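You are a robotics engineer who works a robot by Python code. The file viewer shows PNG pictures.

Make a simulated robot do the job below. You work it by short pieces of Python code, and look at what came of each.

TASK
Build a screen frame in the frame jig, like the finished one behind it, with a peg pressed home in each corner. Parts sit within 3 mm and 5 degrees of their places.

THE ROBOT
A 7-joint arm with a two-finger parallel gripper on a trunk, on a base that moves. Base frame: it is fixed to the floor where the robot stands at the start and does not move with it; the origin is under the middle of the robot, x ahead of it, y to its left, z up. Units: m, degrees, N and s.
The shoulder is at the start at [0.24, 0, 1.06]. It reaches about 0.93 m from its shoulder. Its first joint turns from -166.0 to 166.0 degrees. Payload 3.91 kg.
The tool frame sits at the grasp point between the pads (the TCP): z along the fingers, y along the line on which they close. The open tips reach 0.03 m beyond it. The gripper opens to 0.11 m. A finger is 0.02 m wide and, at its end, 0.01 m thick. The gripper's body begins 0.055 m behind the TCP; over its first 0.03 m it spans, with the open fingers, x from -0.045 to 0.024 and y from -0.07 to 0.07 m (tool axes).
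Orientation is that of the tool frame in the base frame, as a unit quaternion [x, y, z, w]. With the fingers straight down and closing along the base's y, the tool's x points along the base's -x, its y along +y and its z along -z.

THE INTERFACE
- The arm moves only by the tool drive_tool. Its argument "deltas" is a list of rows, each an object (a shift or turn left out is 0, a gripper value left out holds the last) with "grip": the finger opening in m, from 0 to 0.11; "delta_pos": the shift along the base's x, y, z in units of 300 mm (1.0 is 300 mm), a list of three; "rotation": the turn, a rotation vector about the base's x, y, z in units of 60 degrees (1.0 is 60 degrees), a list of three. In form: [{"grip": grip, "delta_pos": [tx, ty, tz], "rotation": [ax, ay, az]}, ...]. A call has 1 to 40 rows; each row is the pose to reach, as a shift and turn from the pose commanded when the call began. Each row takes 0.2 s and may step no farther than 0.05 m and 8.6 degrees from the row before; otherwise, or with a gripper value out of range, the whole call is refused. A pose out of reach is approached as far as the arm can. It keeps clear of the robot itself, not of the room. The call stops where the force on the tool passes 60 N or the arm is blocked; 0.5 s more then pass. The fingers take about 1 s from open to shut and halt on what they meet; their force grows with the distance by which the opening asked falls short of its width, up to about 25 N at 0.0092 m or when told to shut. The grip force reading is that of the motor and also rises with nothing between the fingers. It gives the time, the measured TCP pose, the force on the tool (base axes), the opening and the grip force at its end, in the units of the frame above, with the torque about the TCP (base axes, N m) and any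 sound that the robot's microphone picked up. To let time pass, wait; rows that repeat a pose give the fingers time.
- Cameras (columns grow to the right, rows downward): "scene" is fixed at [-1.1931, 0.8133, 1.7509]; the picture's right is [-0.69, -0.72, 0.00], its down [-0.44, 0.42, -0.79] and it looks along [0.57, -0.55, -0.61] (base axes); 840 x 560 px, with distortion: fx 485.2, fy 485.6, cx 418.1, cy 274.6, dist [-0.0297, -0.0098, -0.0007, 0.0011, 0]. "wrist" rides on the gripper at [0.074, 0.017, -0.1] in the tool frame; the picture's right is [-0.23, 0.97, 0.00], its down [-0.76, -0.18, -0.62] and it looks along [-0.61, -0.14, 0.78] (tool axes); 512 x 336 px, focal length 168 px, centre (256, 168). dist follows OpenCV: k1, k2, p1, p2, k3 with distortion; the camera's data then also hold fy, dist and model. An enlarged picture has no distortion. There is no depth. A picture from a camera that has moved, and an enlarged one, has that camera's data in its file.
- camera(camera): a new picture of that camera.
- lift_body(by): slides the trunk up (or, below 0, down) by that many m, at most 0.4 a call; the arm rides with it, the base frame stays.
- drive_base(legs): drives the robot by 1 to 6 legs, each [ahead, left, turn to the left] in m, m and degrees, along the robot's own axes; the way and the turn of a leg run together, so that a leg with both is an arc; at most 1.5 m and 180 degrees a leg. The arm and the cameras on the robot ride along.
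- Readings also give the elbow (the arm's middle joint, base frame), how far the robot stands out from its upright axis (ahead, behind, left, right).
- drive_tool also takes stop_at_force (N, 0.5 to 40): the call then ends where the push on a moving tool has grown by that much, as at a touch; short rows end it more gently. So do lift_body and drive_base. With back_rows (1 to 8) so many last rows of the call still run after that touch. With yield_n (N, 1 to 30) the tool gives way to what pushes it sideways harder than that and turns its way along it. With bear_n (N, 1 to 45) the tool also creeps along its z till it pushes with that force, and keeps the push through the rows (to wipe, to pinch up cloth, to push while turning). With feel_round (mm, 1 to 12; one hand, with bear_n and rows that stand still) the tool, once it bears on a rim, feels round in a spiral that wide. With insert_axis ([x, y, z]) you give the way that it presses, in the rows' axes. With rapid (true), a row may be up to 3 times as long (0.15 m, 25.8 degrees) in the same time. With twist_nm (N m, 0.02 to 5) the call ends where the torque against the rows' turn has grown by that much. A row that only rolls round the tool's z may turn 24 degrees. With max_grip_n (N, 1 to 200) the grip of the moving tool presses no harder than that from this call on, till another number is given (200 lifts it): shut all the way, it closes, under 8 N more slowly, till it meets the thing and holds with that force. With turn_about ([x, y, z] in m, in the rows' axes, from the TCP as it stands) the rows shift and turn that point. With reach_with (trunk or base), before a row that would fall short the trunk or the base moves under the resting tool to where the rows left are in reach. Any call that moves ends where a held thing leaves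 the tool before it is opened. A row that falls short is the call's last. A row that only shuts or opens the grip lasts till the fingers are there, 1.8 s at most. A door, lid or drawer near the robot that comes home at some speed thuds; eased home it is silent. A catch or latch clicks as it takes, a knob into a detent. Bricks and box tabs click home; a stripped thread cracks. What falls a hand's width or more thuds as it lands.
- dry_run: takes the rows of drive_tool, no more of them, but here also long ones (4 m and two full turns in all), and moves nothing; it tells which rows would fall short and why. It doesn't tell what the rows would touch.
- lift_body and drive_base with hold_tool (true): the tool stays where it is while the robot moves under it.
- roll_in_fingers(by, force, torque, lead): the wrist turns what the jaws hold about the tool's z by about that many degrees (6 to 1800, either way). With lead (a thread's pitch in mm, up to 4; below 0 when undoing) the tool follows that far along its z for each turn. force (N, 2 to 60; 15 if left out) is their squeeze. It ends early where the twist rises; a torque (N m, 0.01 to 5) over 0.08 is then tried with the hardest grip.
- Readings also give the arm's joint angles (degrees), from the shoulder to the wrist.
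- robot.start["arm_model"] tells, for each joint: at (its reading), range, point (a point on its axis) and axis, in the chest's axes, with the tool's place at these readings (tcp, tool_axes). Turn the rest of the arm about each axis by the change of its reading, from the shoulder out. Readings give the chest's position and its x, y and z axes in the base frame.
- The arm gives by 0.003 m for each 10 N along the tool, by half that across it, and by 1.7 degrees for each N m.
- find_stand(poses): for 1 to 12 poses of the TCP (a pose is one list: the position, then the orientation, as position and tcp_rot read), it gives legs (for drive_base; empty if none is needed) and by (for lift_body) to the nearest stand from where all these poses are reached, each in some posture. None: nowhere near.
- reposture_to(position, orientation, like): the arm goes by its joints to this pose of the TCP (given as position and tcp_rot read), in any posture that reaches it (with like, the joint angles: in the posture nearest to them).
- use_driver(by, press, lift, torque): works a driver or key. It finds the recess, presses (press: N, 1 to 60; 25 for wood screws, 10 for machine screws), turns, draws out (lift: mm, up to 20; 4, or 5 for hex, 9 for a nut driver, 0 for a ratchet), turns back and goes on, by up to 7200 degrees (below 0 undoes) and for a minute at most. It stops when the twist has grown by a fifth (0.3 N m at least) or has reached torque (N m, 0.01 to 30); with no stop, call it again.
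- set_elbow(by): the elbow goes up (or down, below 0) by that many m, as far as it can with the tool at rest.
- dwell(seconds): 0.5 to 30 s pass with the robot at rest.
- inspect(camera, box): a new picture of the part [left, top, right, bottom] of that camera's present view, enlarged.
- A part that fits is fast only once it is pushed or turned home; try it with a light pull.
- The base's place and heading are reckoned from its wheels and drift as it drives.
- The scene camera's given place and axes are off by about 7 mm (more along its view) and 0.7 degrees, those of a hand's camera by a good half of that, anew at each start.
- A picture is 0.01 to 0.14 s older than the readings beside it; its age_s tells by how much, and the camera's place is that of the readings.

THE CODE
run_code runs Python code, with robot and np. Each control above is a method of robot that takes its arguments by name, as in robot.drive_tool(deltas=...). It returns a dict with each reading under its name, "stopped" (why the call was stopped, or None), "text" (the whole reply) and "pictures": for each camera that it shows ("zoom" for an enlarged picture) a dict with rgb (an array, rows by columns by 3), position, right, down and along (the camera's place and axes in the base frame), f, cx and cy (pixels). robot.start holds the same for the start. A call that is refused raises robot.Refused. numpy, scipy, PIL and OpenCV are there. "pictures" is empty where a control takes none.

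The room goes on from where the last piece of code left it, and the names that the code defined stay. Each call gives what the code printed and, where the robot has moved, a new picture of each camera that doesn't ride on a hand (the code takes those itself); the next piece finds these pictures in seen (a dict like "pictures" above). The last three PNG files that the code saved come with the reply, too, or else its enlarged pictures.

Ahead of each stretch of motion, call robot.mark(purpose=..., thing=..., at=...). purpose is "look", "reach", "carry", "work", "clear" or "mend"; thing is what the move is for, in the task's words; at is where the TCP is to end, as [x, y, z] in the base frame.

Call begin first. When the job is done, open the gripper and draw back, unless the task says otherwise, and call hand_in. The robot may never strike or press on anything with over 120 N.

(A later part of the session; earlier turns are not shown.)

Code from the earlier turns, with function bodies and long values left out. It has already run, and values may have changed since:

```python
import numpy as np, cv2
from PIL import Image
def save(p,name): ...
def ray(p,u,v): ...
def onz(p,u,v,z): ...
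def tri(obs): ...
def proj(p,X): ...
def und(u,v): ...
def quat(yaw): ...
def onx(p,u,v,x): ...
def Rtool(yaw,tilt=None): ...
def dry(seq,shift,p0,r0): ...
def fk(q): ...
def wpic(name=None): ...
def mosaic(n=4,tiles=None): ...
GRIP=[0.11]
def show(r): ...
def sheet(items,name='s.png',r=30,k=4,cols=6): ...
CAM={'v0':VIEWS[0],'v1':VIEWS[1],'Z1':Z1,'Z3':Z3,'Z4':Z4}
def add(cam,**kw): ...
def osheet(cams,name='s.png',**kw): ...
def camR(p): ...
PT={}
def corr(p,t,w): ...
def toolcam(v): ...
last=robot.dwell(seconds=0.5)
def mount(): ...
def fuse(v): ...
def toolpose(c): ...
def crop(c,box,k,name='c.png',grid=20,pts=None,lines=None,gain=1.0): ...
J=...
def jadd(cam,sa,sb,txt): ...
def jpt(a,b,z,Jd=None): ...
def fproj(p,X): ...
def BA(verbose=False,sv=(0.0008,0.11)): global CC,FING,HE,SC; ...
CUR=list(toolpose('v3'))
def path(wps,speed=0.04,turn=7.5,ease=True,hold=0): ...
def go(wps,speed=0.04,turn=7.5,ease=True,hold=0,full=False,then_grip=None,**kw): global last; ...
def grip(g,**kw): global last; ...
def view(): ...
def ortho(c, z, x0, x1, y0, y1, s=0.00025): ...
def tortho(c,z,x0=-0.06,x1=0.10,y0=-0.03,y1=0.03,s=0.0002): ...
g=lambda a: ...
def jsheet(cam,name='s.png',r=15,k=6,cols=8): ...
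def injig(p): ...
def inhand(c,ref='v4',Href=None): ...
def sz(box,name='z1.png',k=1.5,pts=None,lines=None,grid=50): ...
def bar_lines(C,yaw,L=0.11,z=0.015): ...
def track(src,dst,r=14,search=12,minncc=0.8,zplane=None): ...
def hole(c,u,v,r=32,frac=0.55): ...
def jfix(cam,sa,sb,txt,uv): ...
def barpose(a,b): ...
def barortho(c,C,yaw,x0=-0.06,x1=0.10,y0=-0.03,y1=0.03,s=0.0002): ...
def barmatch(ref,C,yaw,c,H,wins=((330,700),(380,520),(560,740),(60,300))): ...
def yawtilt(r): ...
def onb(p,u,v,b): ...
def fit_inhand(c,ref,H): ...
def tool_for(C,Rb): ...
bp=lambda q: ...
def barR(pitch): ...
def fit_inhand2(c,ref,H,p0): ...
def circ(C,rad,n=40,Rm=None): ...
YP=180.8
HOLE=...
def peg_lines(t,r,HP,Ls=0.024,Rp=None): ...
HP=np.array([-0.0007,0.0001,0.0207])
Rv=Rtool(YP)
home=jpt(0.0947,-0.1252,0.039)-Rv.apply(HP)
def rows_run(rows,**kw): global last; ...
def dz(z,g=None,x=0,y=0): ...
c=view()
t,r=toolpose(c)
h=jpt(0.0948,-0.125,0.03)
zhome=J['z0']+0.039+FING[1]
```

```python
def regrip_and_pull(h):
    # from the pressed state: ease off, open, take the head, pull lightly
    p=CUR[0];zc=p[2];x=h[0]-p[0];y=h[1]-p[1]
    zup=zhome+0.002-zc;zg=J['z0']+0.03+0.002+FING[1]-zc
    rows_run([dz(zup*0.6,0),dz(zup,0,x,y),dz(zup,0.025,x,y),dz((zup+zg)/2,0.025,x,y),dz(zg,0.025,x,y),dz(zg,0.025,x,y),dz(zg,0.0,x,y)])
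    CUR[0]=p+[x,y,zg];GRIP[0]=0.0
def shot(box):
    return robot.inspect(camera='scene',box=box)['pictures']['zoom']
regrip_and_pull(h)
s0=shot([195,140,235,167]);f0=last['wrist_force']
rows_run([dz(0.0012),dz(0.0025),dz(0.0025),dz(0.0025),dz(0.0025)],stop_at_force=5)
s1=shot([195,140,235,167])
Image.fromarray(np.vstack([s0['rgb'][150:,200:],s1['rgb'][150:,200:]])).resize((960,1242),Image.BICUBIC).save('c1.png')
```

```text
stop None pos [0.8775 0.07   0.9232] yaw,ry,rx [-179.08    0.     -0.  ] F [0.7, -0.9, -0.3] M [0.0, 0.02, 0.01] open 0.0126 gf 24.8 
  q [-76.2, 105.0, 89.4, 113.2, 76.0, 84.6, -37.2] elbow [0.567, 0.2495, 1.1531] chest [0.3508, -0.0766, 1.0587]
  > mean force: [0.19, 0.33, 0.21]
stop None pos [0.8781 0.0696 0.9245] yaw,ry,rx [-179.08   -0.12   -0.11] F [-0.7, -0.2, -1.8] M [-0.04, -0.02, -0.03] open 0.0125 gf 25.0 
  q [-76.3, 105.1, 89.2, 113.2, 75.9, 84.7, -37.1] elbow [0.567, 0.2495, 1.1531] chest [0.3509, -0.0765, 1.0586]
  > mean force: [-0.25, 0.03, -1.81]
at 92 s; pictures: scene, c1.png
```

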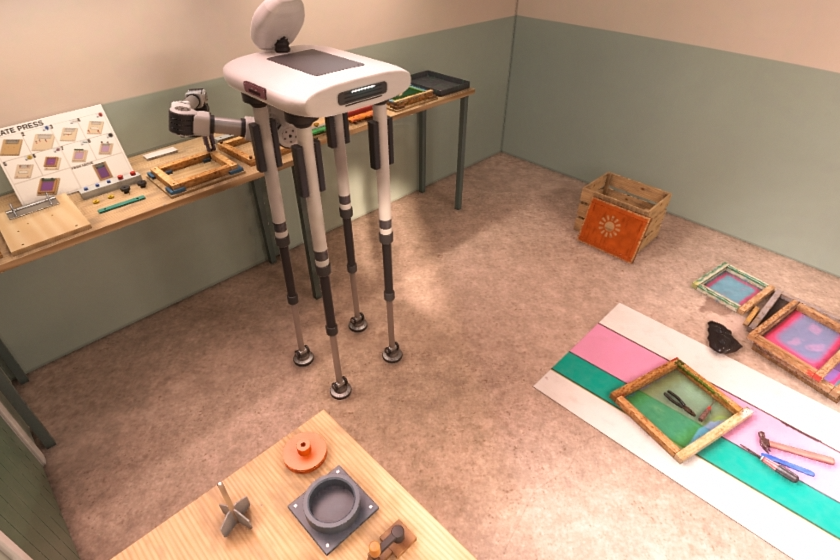

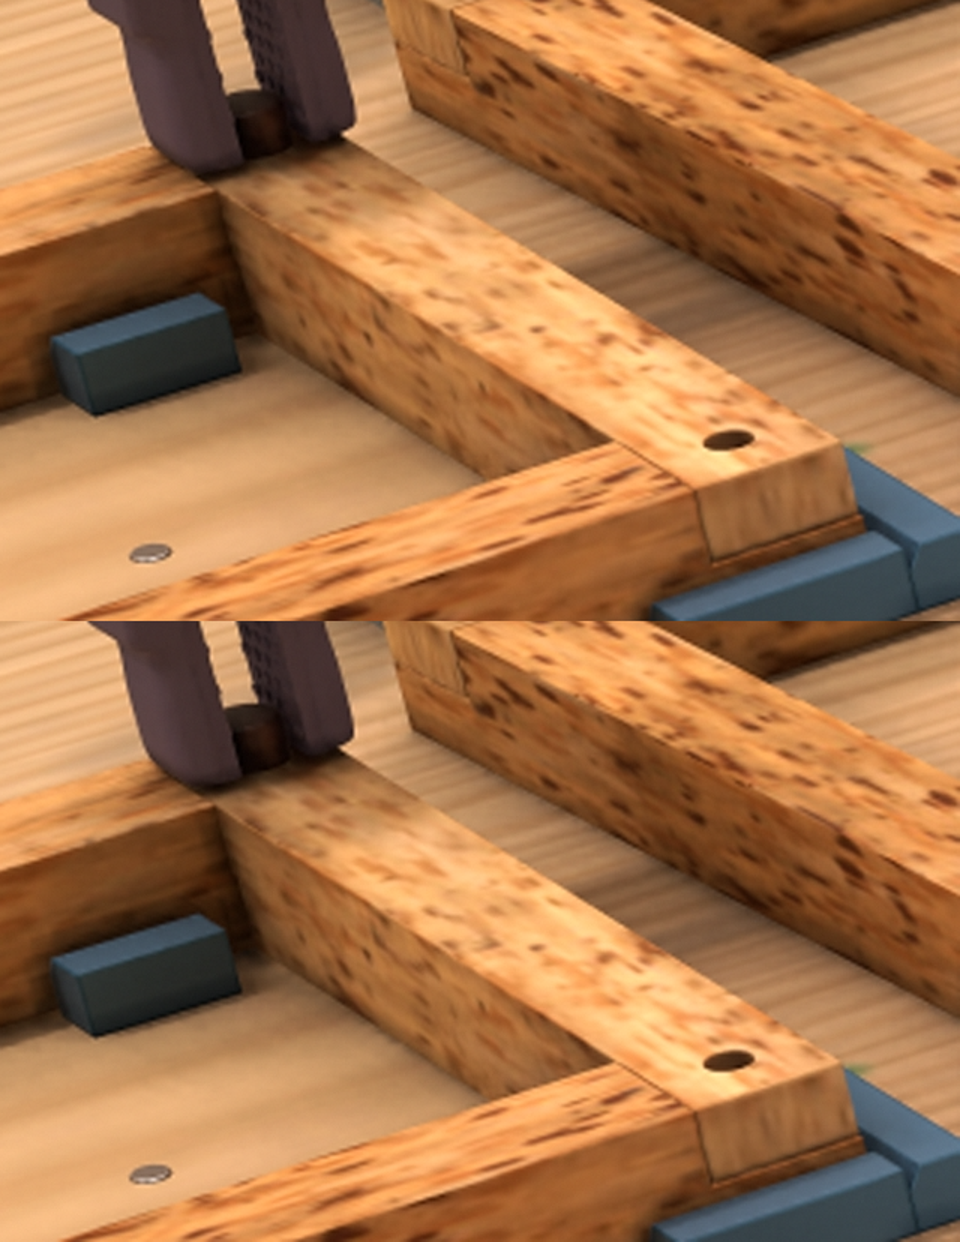

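```python
def release_and_go(nxt,name):
    robot.mark(purpose='clear',thing='pressed peg',at=[float(CUR[0][0]),float(CUR[0][1]),0.95])
    rows_run([dz(-0.0025,0),dz(-0.0025,0.03)]);GRIP[0]=0.03
    if nxt is None: return
    p=CUR[0];q=PT[nxt]
    robot.mark(purpose='reach',thing=name,at=[float(q[0]),float(q[1]),0.9115])
    d=np.r_[q[:2]-p[:2],0];d/=np.linalg.norm(d)
    wp=[(p+[0,0,0.016],CUR[1],None),(np.r_[p[:2],0.952]+d*0.03,Rtool(YP),None),(np.r_[q[:2],0.948]-d*0.03,Rtool(YP),None),([q[0],q[1],0.93],Rtool(YP),None)]
    go(wp,speed=0.032,hold=1)
def register(src,search=14):
    c=view();track(src,c,minncc=0.88,search=search);BA()
    t,r=toolpose(c);print(t,yawtilt(r));CUR[:]=[t,r];return c,t,r
release_and_go('p2','second peg')
c=view()
```

```text
stop None pos [0.8783 0.0686 0.9222] yaw,ry,rx [-179.08   -0.11    0.  ] F [-0.7, 0.5, 0.3] M [0.02, -0.01, -0.02] open 0.0298 gf 0.0 
  q [-76.1, 105.0, 89.4, 113.1, 76.1, 84.5, -37.2] elbow [0.5694, 0.2539, 1.1517] chest [0.3508, -0.0765, 1.0587]
stop None pos [ 1.0311 -0.0942  0.9298] yaw,ry,rx [-178.97    0.23    0.23] F [0.3, 0.5, 0.3] M [0.01, 0.01, -0.01] open 0.0298 gf 0.2 
  q [-39.6, 104.4, 95.2, 83.1, 75.2, 87.1, -43.2] elbow [0.7426, 0.1209, 1.1477] chest [0.3509, -0.0765, 1.0587]
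v28
at 95 s; pictures: scene
```

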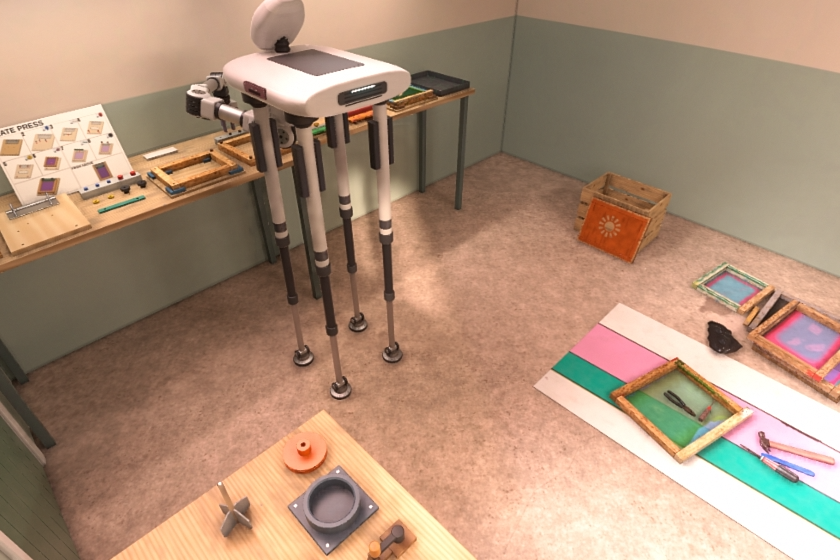

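View /workdir/runs/start0/view28.jpg

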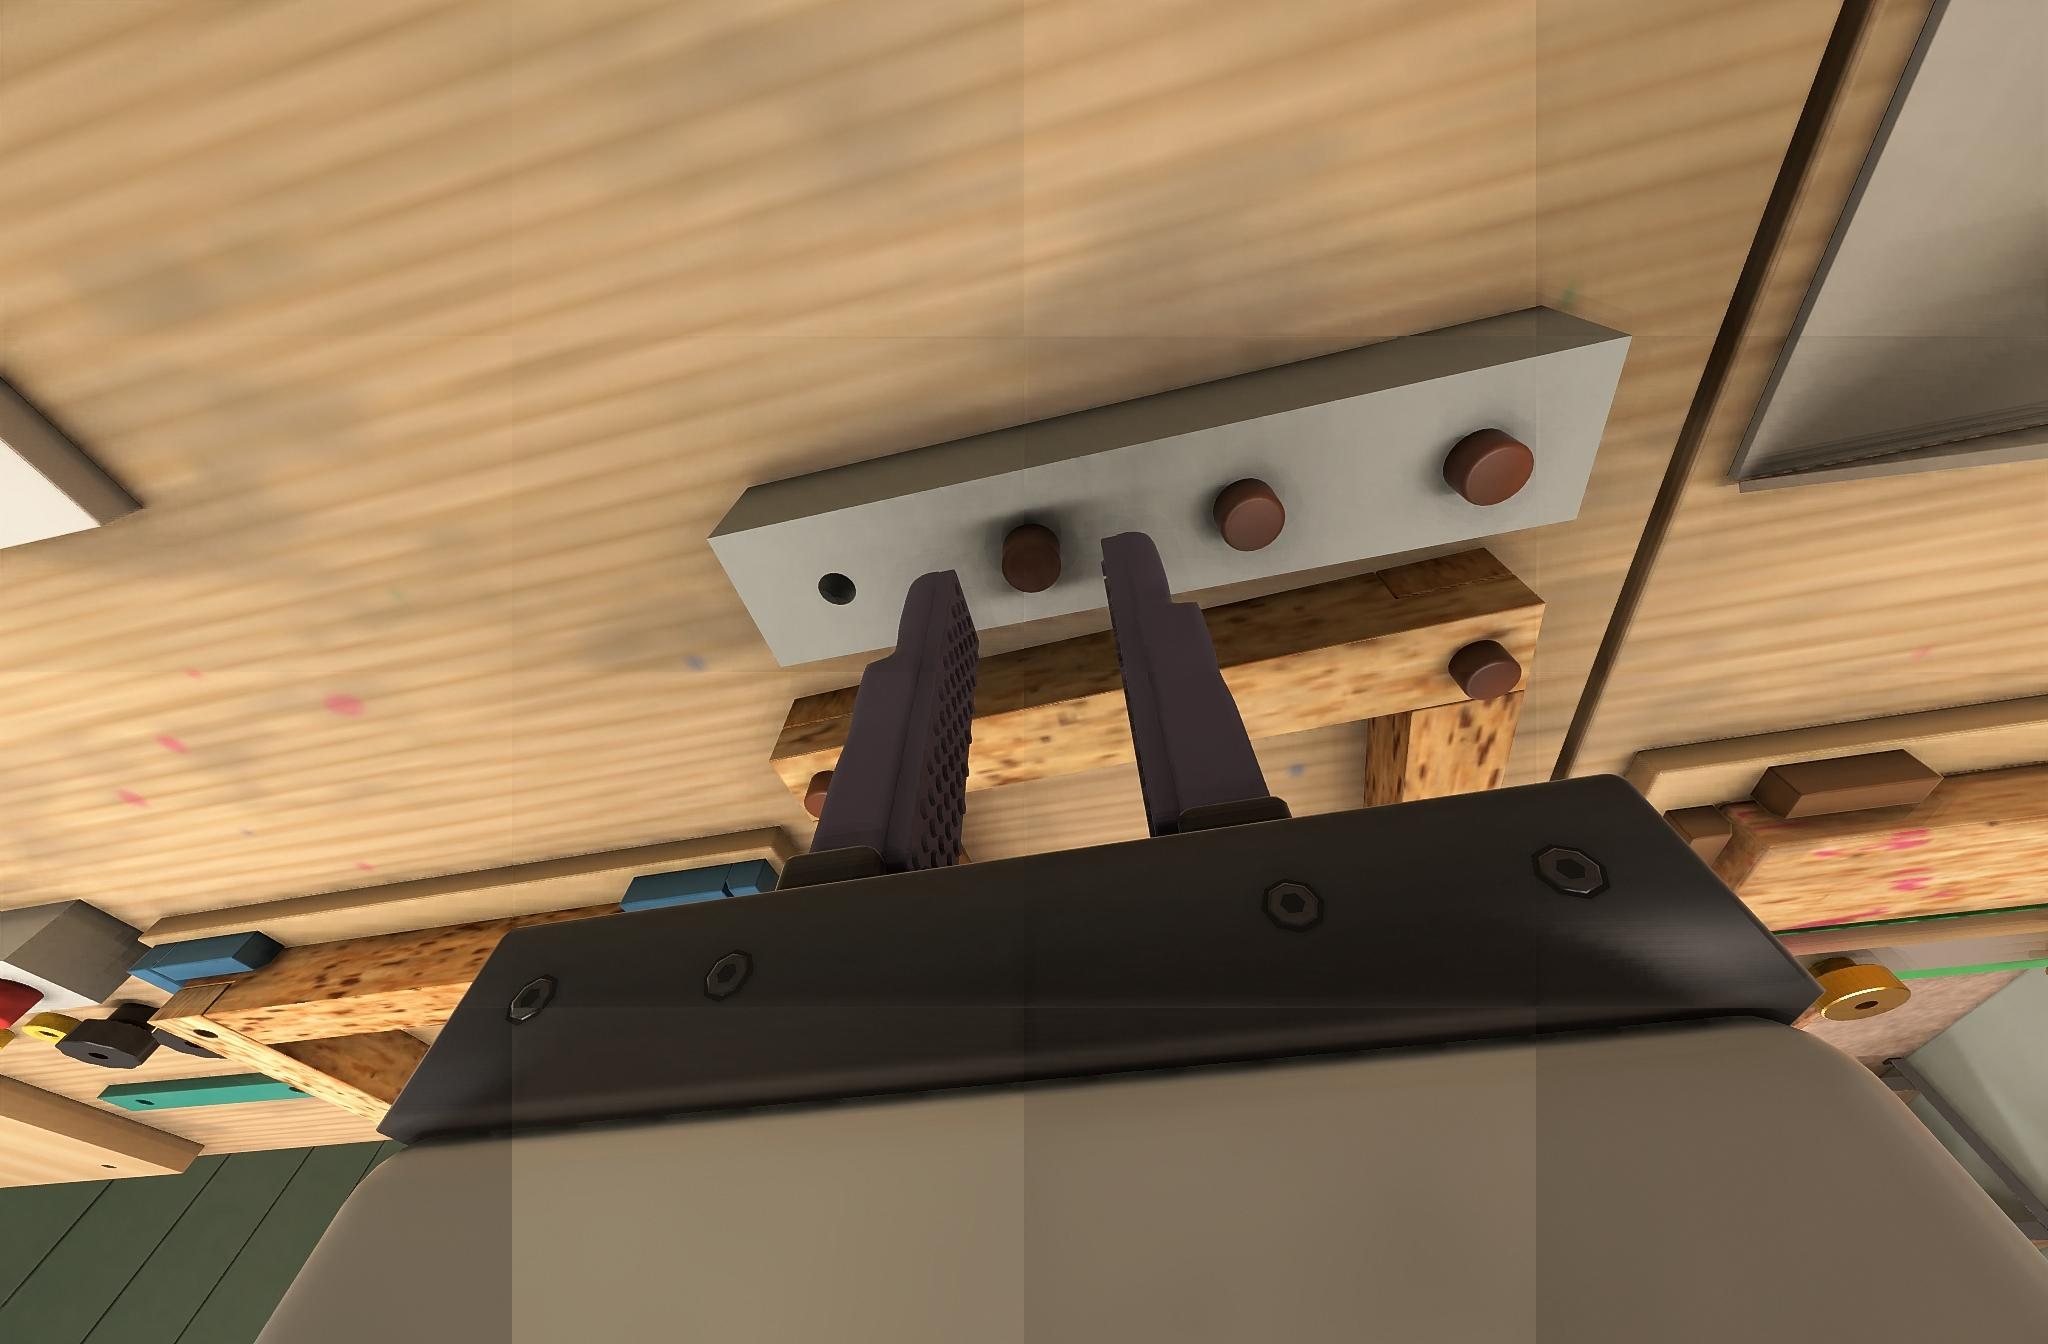

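```python
add('v28',blkFL=(707,539),blkFR=(1632,336),blkNR=(1576,519),blkNL=(782,667),w2=(101,526),k2=(100,1055))
BA();t,r=toolpose('v28');print(t,yawtilt(r));CUR[:]=[t,r]
def pick_peg(n,src):
    global HP
    zg=PT['blkFL'][2]+0.0018+FING[1]
    go([([PT[n][0],PT[n][1]+0.0002,zg],Rtool(YP),0.027)],speed=0.01)
    assert not last['stopped'] and abs(last['wrist_force'][2])<4
    grip(0.0);assert 0.011<last['opening']<0.015
    c,t,r=register(src)
    HP=r.inv().apply(PT[n]-t);print('peg top in tool',HP);HP[1]=0.0001
    return t,r
def carry_peg(key,name):
    t,r=CUR;h=HOLE[key];e=h+[0,0,0.009]-Rtool(YP).apply(HP)
    d=np.r_[e[:2]-t[:2],0];d/=np.linalg.norm(d)
    wp=[(t+[0,0,0.016],r,None),(t+[0,0,0.036],r,None),(np.r_[t[:2],0.968]+d*0.025,Rtool(YP),None),(np.r_[e[:2],0.968]-d*0.03,Rtool(YP),None),(e+[0,0,0.033],Rtool(YP),None)]
    txt=robot.dry_run(deltas=path(wp+[(e+[0,0,-0.008],Rtool(YP),None)],0.03))['text'];print(txt);assert 'every row' in txt
    robot.mark(purpose='carry',thing=name,at=[float(a) for a in e])
    go(wp,speed=0.025,hold=1)
HOLE['NR']=jpt(-0.0953,-0.1248,0.03)
t,r=pick_peg('p2','v28')
carry_peg('NR','second peg to the near right corner')
c=view()
```

```text
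cost 172.2 HE t(tool) mm [ 1.8549 -2.0401  3.3384] rot [ 0.2027  0.0206 -0.1089] finger [0.0098 0.0286 0.0007]
v27 [-0.2 -0.2 -0. ] [0.03 0.03 0.09]
v28 [ 0.5  0.  -0.3] [-0.03 -0.1  -0.07]
jig {'cx': 0.7813, 'cy': 0.1924, 'phi': 0.0157, 'z0': 0.8637, 'Ai': 0.1106, 'Bi': 0.1405, 'w': 0.0139, 'h': 0.0128, 'c': 0.003, 'd': 0.0047, 'Ae0': 0.0656, 'Bs0': 0.0956, 'Ii': 0.0794, 'I0': 0.0701, 'I1': 0.1} phi deg 0.9 sd [0.2 0.2 0.7 1.8]
big res [('v0', 'blkNL', [2.1, -0.6]), ('v1', 'tRf', [0.5, -2.5]), ('v9', '-1,1:Ae0,Bi,0', [-2.2, -1.5]), ('v12', '1,1:Ii-w,I1,0', [2.1, 0.1]), ('v26', '1,-1:Ai+w,Bi+w,h', [0.7, 2.1])]
[ 1.0307 -0.0949  0.9303] [181.01   0.18   0.38]
stop None pos [ 1.0292 -0.0918  0.9097] yaw,ry,rx [-179.54   -0.11    0.  ] F [0.4, 0.0, -0.1] M [0.0, 0.0, -0.03] open 0.0276 gf 0.1 
  q [-40.4, 103.0, 96.1, 84.4, 76.6, 85.1, -43.1] elbow [0.7442, 0.1258, 1.1372] chest [0.3508, -0.0765, 1.0587]
stop None pos [ 1.0291 -0.0922  0.9099] yaw,ry,rx [-179.54   -0.23    0.  ] F [0.5, -1.1, 0.2] M [-0.01, 0.01, -0.02] open 0.0127 gf 25.1 
  q [-40.4, 103.0, 96.1, 84.4, 76.5, 85.1, -43.1] elbow [0.7442, 0.1258, 1.1372] chest [0.3508, -0.0766, 1.0587]
v29
tracked 4 of 6
cost 173.5 HE t(tool) mm [ 1.8789 -2.025   3.3629] rot [ 0.2026  0.0167 -0.1029] finger [0.0098 0.0287 0.0007]
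v28 [ 0.5  0.1 -0.2] [-0.03 -0.1  -0.07]
v29 [-0.1 -0.6 -0.5] [ 0.02 -0.01  0.05]
jig {'cx': 0.7813, 'cy': 0.1923, 'phi': 0.0156, 'z0': 0.8637, 'Ai': 0.1105, 'Bi': 0.1405, 'w': 0.0139, 'h': 0.0128, 'c': 0.003, 'd': 0.0047, 'Ae0': 0.0656, 'Bs0': 0.0956, 'Ii': 0.0794, 'I0': 0.0701, 'I1': 0.1} phi deg 0.89 sd [0.2 0.2 0.7 1.7]
big res [('v0', 'blkNL', [2.0, -0.6]), ('v1', 'tRf', [0.5, -2.5]), ('v9', '-1,1:Ae0,Bi,0', [-2.2, -1.5]), ('v12', '1,1:Ii-w,I1,0', [2.1, 0.2]), ('v26', '1,-1:Ai+w,Bi+w,h', [0.7, 2.1])]
[ 1.0293 -0.0928  0.9114] [180.49  -0.25  -0.06]
peg top in tool [0.001  0.0012 0.0211]
every row is in reach
stop None pos [0.6847 0.0646 0.9564] yaw,ry,rx [-178.85    0.11   -0.  ] F [0.2, 0.3, 0.7] M [-0.02, 0.03, 0.0] open 0.0127 gf 25.0 
  q [-106.2, 103.8, 72.6, 143.5, 67.8, 89.0, -40.1] elbow [0.3876, 0.2659, 1.1527] chest [0.3508, -0.0766, 1.0583]
v30
at 101 s; pictures: scene
```

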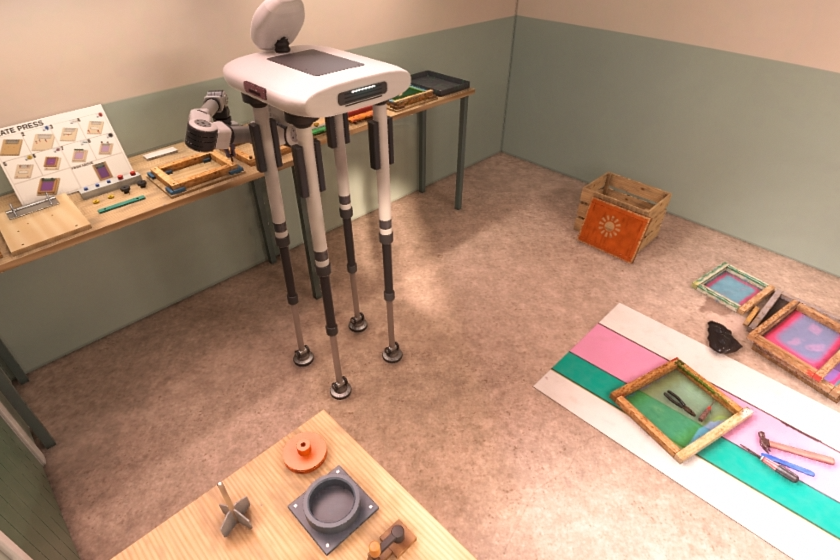

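View /workdir/runs/start0/view30.jpg

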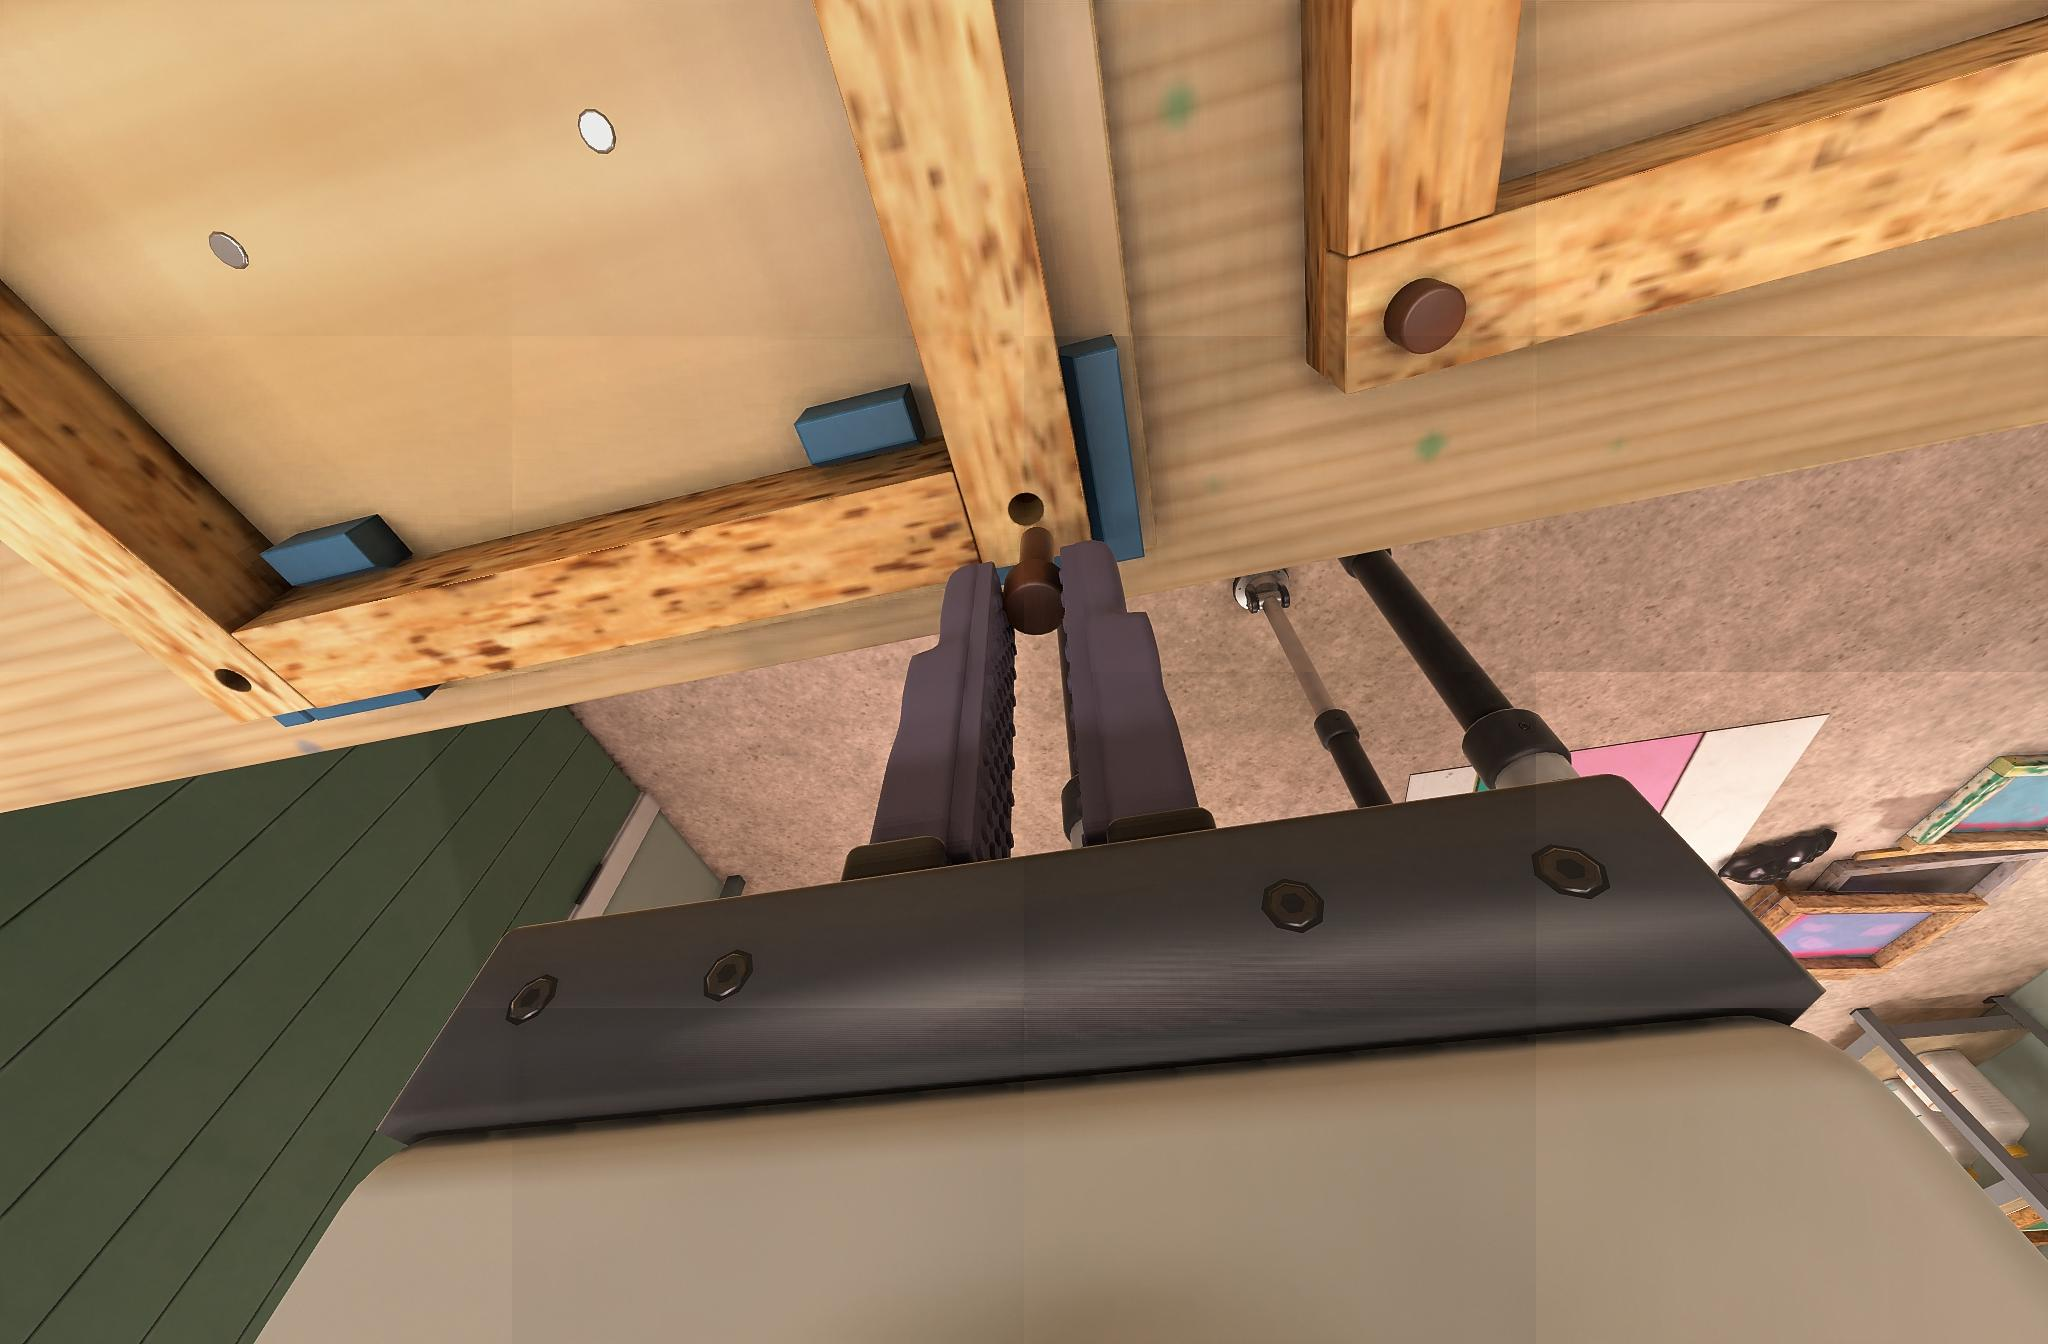

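```python
add('v30',sR=(597,131),sL=(229,250))
jadd('v30',-1,-1,"Ae0,Bi+w,0:1112,334;Ae0,Bi+w,h:1116,346;Ai+w,Bi+w,h:1144,556;Ii-w,I1,0:910,383;Ii-w,I0,h:795,424;Ii-c,I0,h:813,466")
jadd('v30',-1,1,"Ii-w,I0,0:378,514;Ii,I0,0:412,554;Ii-w,I1,h:260,553;Ii-c,I1,h:293,587;Ai+w,Bi+w,h:283,727")
BA();t,r=toolpose('v30');print(t,yawtilt(r));CUR[:]=[t,r]
zt=J['z0']+0.03
for n,uv in (('NR',(1026,509)),('NL',(233,680))):
    q,ax=hole('v30',*uv,r=21 if n=='NR' else 28,frac=0.6);print(n,q,ax,injig(onz(CC['v30'],*q,zt)),injig(onz(CC['v30'],*uv,zt)));HOLE[n]=onz(CC['v30'],*uv,zt)
def check_peg(c,key,box,name='c1.png'):
    t,r=toolpose(c);L=peg_lines(t,r,HP,0.023)+circ(HOLE[key],0.0045)
    a=crop(c,(975,475,1095,650),5,None,gain=0.6,lines=L)
    z=shot(box);CAM['ZS']=z;CC['ZS']=corr(z,SC[:3],SC[3:]);u,v=proj(CC['ZS'],HOLE[key]).astype(int)
    b=crop('ZS',(int(u-85),int(v-150),int(u+55),int(v+25)),5,None,gain=0.6,lines=L)
    Image.fromarray(np.hstack([np.asarray(a),np.asarray(b)])).save(name)
    print('hole in tool',r.inv().apply(HOLE[key]-t),'HP',HP)
check_peg('v30','NR',[210,150,250,177])
```

```text
cost 184.6 HE t(tool) mm [ 1.9156 -2.0238  3.315 ] rot [ 0.2051  0.019  -0.1037] finger [0.0098 0.0287 0.0007]
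v29 [-0.1 -0.6 -0.5] [ 0.01 -0.01  0.05]
v30 [-0.6 -0.3 -0.4] [ 0.06 -0.01  0.05]
jig {'cx': 0.7813, 'cy': 0.1923, 'phi': 0.0157, 'z0': 0.8638, 'Ai': 0.1105, 'Bi': 0.1405, 'w': 0.0139, 'h': 0.0128, 'c': 0.0029, 'd': 0.0047, 'Ae0': 0.0656, 'Bs0': 0.0956, 'Ii': 0.0794, 'I0': 0.0701, 'I1': 0.1} phi deg 0.9 sd [0.2 0.2 0.7 1.7]
big res [('v0', 'blkNL', [2.0, -0.6]), ('v1', 'tRf', [0.5, -2.5]), ('v9', '-1,1:Ae0,Bi,0', [-2.2, -1.4]), ('v12', '1,1:Ii-w,I1,0', [2.1, 0.1]), ('v26', '1,-1:Ai+w,Bi+w,h', [0.7, 2.1]), ('v30', '-1,1:Ai+w,Bi+w,h', [2.2, 0.1])]
[0.685  0.0642 0.9571] [181.07   0.11  -0.07]
NR (1026.073293685913, 509.20755767822266) [32.8309 35.3895] [-0.0943 -0.1253  0.03  ] [-0.0942 -0.1253  0.03  ]
NL (232.90281295776367, 680.3671836853027) [16.764  39.6331] [-0.0949  0.124   0.03  ] [-0.0948  0.1238  0.03  ]
hole in tool [ 0.0042 -0.0013  0.0633] HP [0.001  0.0001 0.0211]
at 101 s; pictures: c1.png
```

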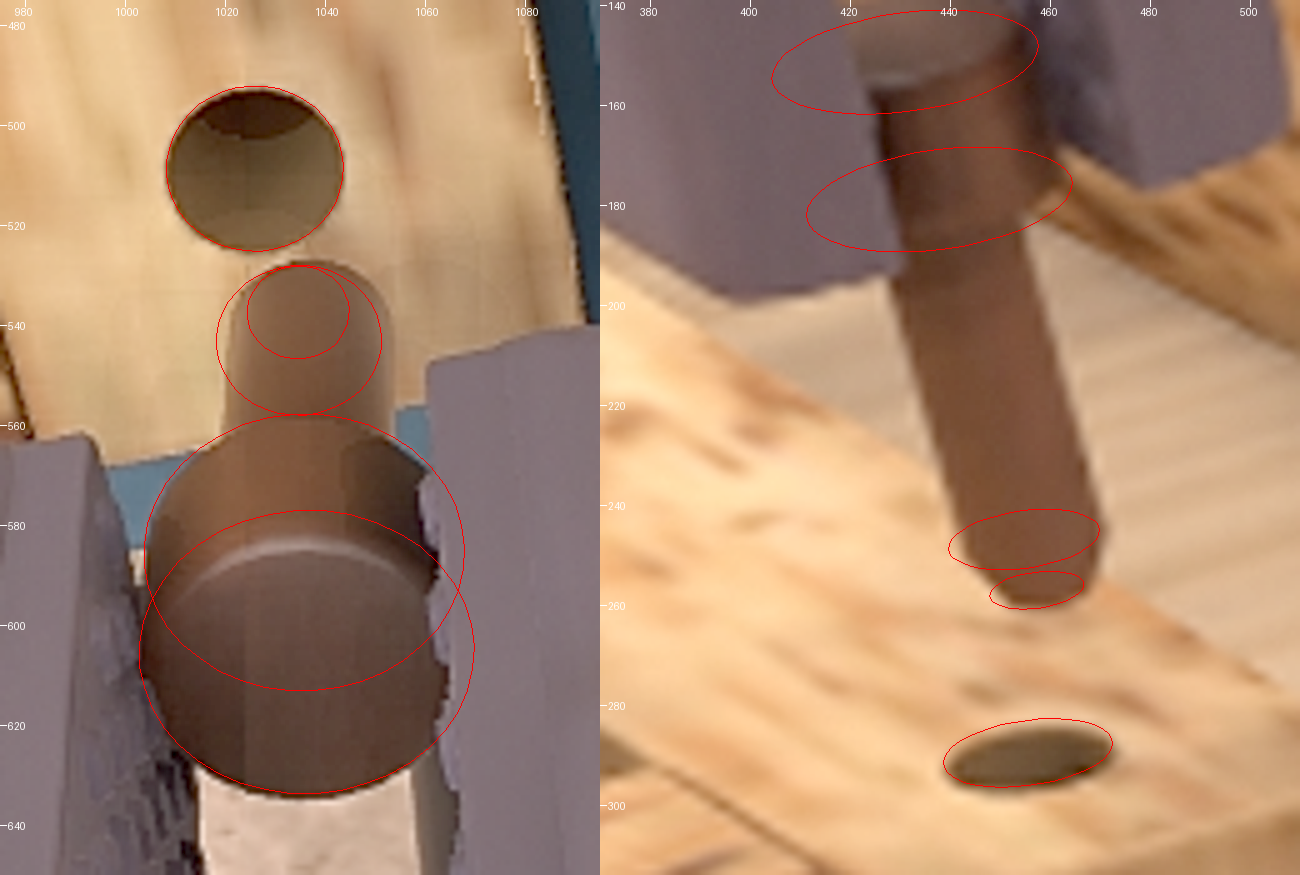

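```python
def insert_peg(key,tipxy,low,name):
    Rv=Rtool(YP);tip=np.array([tipxy[0],tipxy[1],HP[2]+0.032])
    h=HOLE[key];e=h-Rv.apply(tip);e2=np.r_[low[:2],h[2]]-Rv.apply(tip)
    robot.mark(purpose='work',thing=name,at=[float(h[0]),float(h[1]),float(zhome)])
    go([(e+[0,0,0.004],Rv,None),(e-[0,0,0.005],Rv,None),(e2-[0,0,0.013],Rv,None),(e2-[0,0,0.020],Rv,None)],speed=0.004,stop_at_force=10)
insert_peg('NR',(0.0011,0.0007),jpt(-0.0949,-0.1251,0),'press the second peg home in the near right corner')
c,t,r=register('v30')
print('tip',injig(t+r.apply([0.0011,0.0007,HP[2]+0.032])))
h=HOLE['NR'];sz([210,150,250,177],lines=circ(h+[0,0,0.009],0.007)+circ(h+[0,0,0.015],0.007))
```

```text
stop stopped in row 5: the force on the tool changed by as much as was asked; the commanded pose now lies on the row's line, as far along as the tool got pos [0.6898 0.0683 0.9471] yaw,ry,rx [-178.85    0.23   -0.  ] F [0.5, 0.0, -0.2] M [-0.01, 0.0, 0.01] open 0.0126 gf 25.2 
  q [-105.3, 103.4, 75.0, 143.0, 69.9, 88.2, -40.0] elbow [0.3902, 0.2698, 1.1504] chest [0.3507, -0.0766, 1.0582]
t: 102.6
position: [0.6898, 0.0683, 0.9471]
tcp_rot: [1.0, 0.01, -0.002, 0.0]
wrist_force: [0.5, 0.0, -0.2]
moment: [-0.01, 0.0, 0.01]
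opening: 0.0126
grip_force: 25.2
joint angles: [-105.3, 103.4, 75.0, 143.0, 69.9, 88.2, -40.0]
elbow: [0.3902, 0.2698, 1.1504]
joints allow a turn about the tool's z of: [220.0, -50.0]
trunk travel left (down, up): [-0.574, 0.109]
robot x, y, heading: [0.2108, -0.0787, 0.3]
stands out: [0.582, 0.34, 0.421, 0.34]
chest position: [0.3507, -0.0766, 1.0582]
chest axes: [[1.0, 0.0036, 0.0002], [-0.0036, 1.0, 0.0001], [-0.0002, -0.0001, 1.0]]
stopped in row 5: the force on the tool changed by as much as was asked; the commanded pose now lies on the row's line, as far along as the tool got
v31
tracked 12 of 13
cost 193.3 HE t(tool) mm [ 1.9124 -2.0227  3.3181] rot [ 0.2077  0.0185 -0.0985] finger [0.0098 0.0287 0.0007]
v30 [-0.6 -0.3 -0.3] [ 0.06 -0.02  0.04]
v31 [ 0.2 -0.2 -0.2] [0.03 0.   0.08]
jig {'cx': 0.7812, 'cy': 0.1923, 'phi': 0.0157, 'z0': 0.8638, 'Ai': 0.1106, 'Bi': 0.1405, 'w': 0.0139, 'h': 0.0128, 'c': 0.0029, 'd': 0.0047, 'Ae0': 0.0656, 'Bs0': 0.0956, 'Ii': 0.0794, 'I0': 0.0701, 'I1': 0.1} phi deg 0.9 sd [0.2 0.2 0.7 1.7]
big res [('v0', 'blkNL', [2.0, -0.6]), ('v1', 'tRf', [0.5, -2.5]), ('v9', '-1,1:Ae0,Bi,0', [-2.2, -1.4]), ('v12', '1,1:Ii-w,I1,0', [2.1, 0.1]), ('v26', '1,-1:Ai+w,Bi+w,h', [0.7, 2.1]), ('v30', '-1,1:Ai+w,Bi+w,h', [2.2, 0.1])]
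[0.6905 0.067  0.947 ] [181.07   0.17  -0.09]
tip [-0.0917 -0.1246  0.0301]
at 103 s; pictures: scene, z1.png
```

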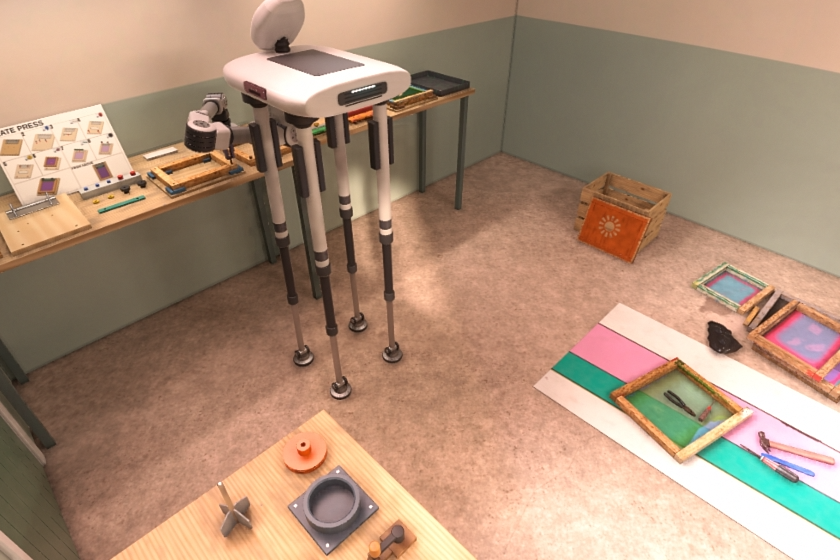

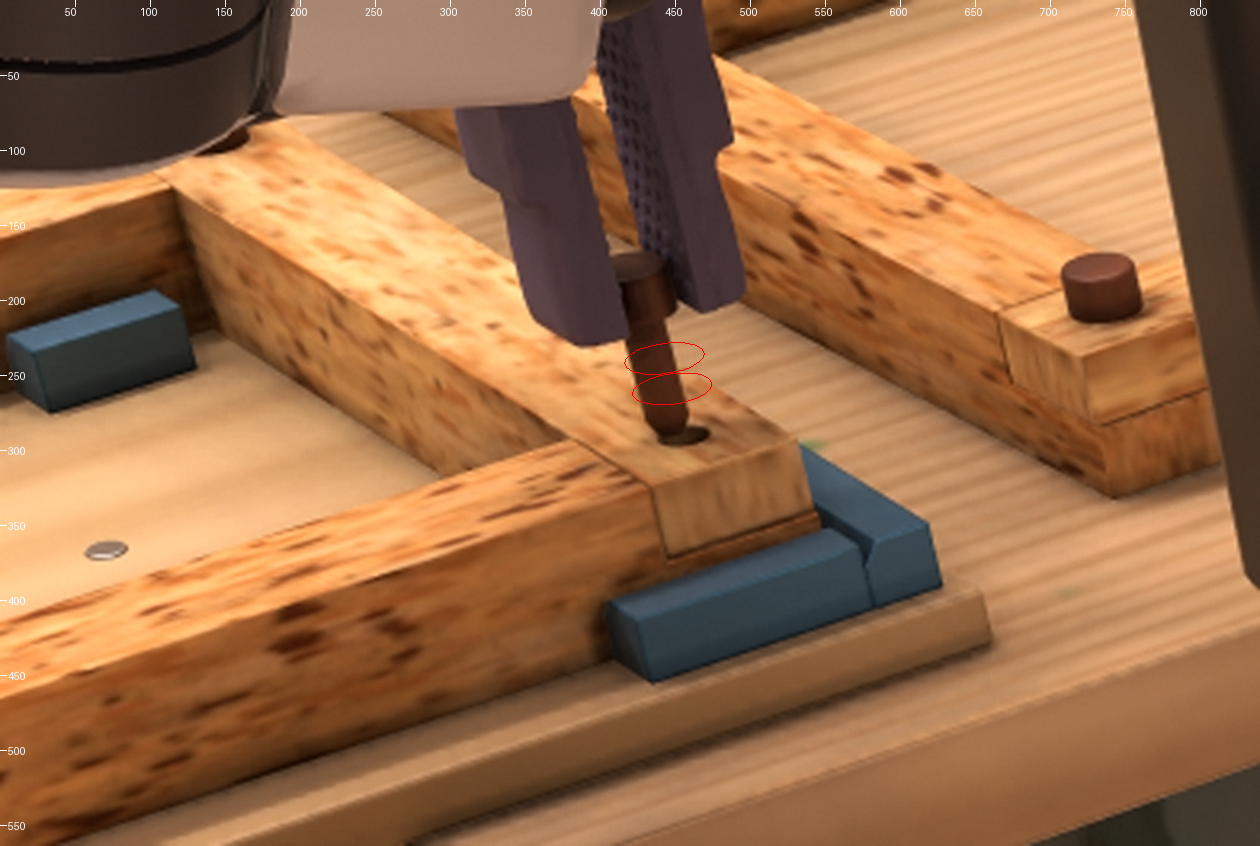

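```python
Rv=r
go([(t+[-0.0008,-0.0002,0.0012],Rv,None),(t+[-0.0024,-0.0006,0.0012],Rv,None),(t+[-0.0025,-0.0006,-0.004],Rv,None),(t+[-0.003,-0.0005,-0.013],Rv,None),(t+[-0.003,-0.0005,-0.020],Rv,None)],speed=0.003,stop_at_force=10)
c,t,r=register('v31')
print('tip',injig(t+r.apply([0.0011,0.0007,HP[2]+0.032])))
sz([210,150,250,177],lines=circ(h+[0,0,0.009],0.007)+circ(h+[0,0,0.015],0.007))
```

```text
stop stopped in row 10: the force on the tool changed by as much as was asked; the commanded pose now lies on the row's line, as far along as the tool got pos [0.6882 0.0673 0.929 ] yaw,ry,rx [-179.43   -0.23   -0.11] F [-1.1, -0.1, -0.7] M [0.04, -0.05, -0.01] open 0.0126 gf 24.7 
  q [-105.9, 102.3, 77.5, 144.5, 72.8, 86.8, -40.0] elbow [0.3877, 0.2707, 1.1441] chest [0.3508, -0.0765, 1.0582]
t: 105.3
position: [0.6882, 0.0673, 0.929]
tcp_rot: [1.0, 0.005, 0.002, 0.001]
wrist_force: [-1.1, -0.1, -0.7]
moment: [0.04, -0.05, -0.01]
opening: 0.0126
grip_force: 24.7
joint angles: [-105.9, 102.3, 77.5, 144.5, 72.8, 86.8, -40.0]
elbow: [0.3877, 0.2707, 1.1441]
joints allow a turn about the tool's z of: [210.0, -60.0]
trunk travel left (down, up): [-0.574, 0.108]
robot x, y, heading: [0.2107, -0.0787, 0.3]
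stands out: [0.577, 0.34, 0.422, 0.34]
chest position: [0.3508, -0.0765, 1.0582]
chest axes: [[1.0, 0.0036, 0.0], [-0.0036, 1.0, 0.0], [0.0, 0.0, 1.0]]
stopped in row 10: the force on the tool changed by as much as was asked; the commanded pose now lies on the row's line, as far along as the tool got
v32
tracked 12 of 12
cost 203.1 HE t(tool) mm [ 1.9027 -2.0364  3.2929] rot [ 0.209   0.0213 -0.0993] finger [0.0098 0.0287 0.0007]
v31 [ 0.2 -0.3 -0.2] [ 0.04 -0.    0.07]
v32 [-0.3  0.9  0. ] [-0.02 -0.01  0.04]
jig {'cx': 0.7813, 'cy': 0.1923, 'phi': 0.0157, 'z0': 0.8638, 'Ai': 0.1105, 'Bi': 0.1405, 'w': 0.0139, 'h': 0.0128, 'c': 0.0029, 'd': 0.0047, 'Ae0': 0.0656, 'Bs0': 0.0956, 'Ii': 0.0794, 'I0': 0.0701, 'I1': 0.1} phi deg 0.9 sd [0.2 0.2 0.7 1.7]
big res [('v0', 'blkNL', [2.0, -0.6]), ('v1', 'tRf', [0.5, -2.5]), ('v9', '-1,1:Ae0,Bi,0', [-2.2, -1.4]), ('v12', '1,1:Ii-w,I1,0', [2.0, 0.1]), ('v26', '1,-1:Ai+w,Bi+w,h', [0.7, 2.1]), ('v30', '-1,1:Ai+w,Bi+w,h', [2.2, 0.1]), ('v32', '-1,-1:Ae0,Bi+w,h', [1.5, 2.2])]
[0.6874 0.0663 0.9309] [180.55  -0.15  -0.21]
tip [-0.0946 -0.1254  0.014 ]
at 105 s; pictures: scene, z1.png
```

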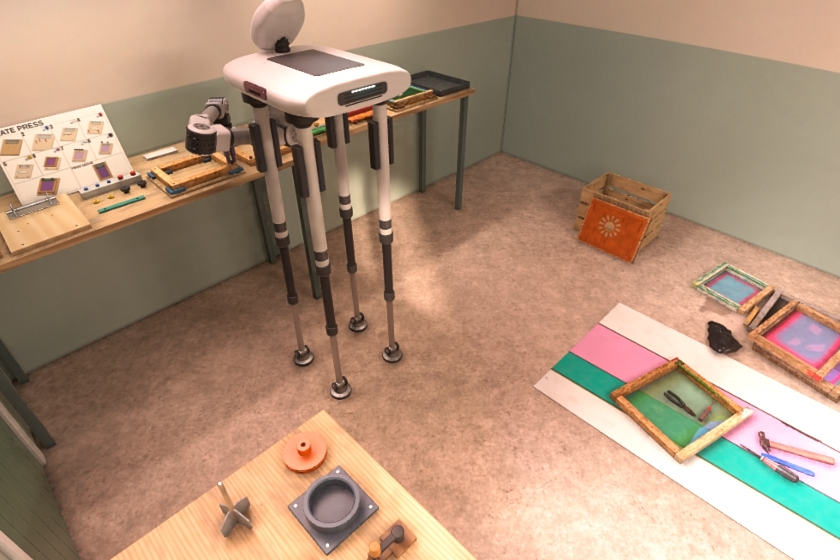

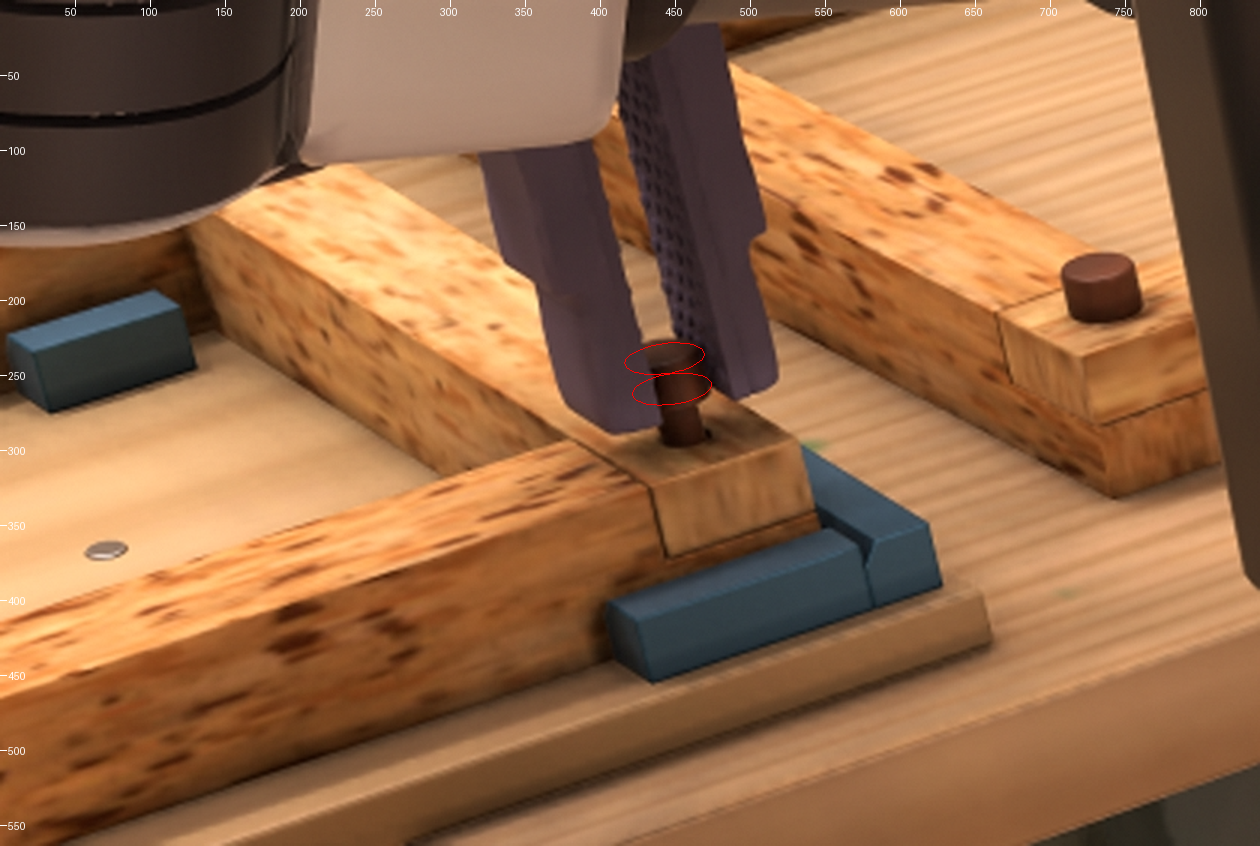

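```python
def press_peg(h):
    p=CUR[0];x=h[0]-p[0]-0.0005;y=h[1]-p[1];zu=zhome+0.0105-p[2]
    rows_run([dz(0,0.022),dz(zu*0.6,0.022,x/2,y/2),dz(zu,0.022,x,y),dz(zu,0.022,x,y),dz(zu,0.0,x,y)])
    GRIP[0]=0.0;CUR[0]=p+[x,y,zu]
    assert last['opening']<0.002
    go([([CUR[0][0]-0.0005,CUR[0][1],zhome-0.014],CUR[1],None)],speed=0.003,stop_at_force=38)
h=jpt(-0.0948,-0.1252,0.03)
press_peg(h)
sz([210,150,250,177],lines=circ(h+[0,0,0.009],0.007)+circ(h,0.007))
```

```text
stop None pos [0.688  0.0668 0.9433] yaw,ry,rx [-179.54   -0.23   -0.11] F [0.9, -0.3, -0.1] M [0.04, 0.01, 0.01] open 0.0001 gf 19.5 
  q [-106.0, 103.0, 75.3, 143.9, 70.6, 87.7, -39.5] elbow [0.3877, 0.2678, 1.1487] chest [0.3508, -0.0765, 1.0583]
  > mean force: [-0.07, 0.13, 0.22]
stop stopped in row 10: the force on the tool changed by as much as was asked; the commanded pose now lies on the row's line, as far along as the tool got pos [0.689  0.0683 0.9313] yaw,ry,rx [-179.43   -0.23    0.  ] F [0.3, 0.0, 4.1] M [0.0, -0.02, -0.03] open 0.0001 gf 19.2 
  q [-105.7, 102.5, 77.5, 144.3, 72.6, 86.7, -39.9] elbow [0.3906, 0.2712, 1.1459] chest [0.351, -0.0763, 1.0591]
t: 110.0
position: [0.689, 0.0683, 0.9313]
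tcp_rot: [1.0, 0.005, 0.002, 0.0]
wrist_force: [0.3, 0.0, 4.1]
moment: [0.0, -0.02, -0.03]
opening: 0.0001
grip_force: 19.2
joint angles: [-105.7, 102.5, 77.5, 144.3, 72.6, 86.7, -39.9]
elbow: [0.3906, 0.2712, 1.1459]
joints allow a turn about the tool's z of: [220.0, -60.0]
trunk travel left (down, up): [-0.574, 0.108]
robot x, y, heading: [0.2108, -0.0787, 0.3]
stands out: [0.579, 0.34, 0.422, 0.34]
chest position: [0.351, -0.0763, 1.0591]
chest axes: [[1.0, 0.0036, 0.0003], [-0.0036, 1.0, 0.0001], [-0.0003, -0.0001, 1.0]]
heard: snap
stopped in row 10: the force on the tool changed by as much as was asked; the commanded pose now lies on the row's line, as far along as the tool got
at 110 s; pictures: scene, z1.png
```

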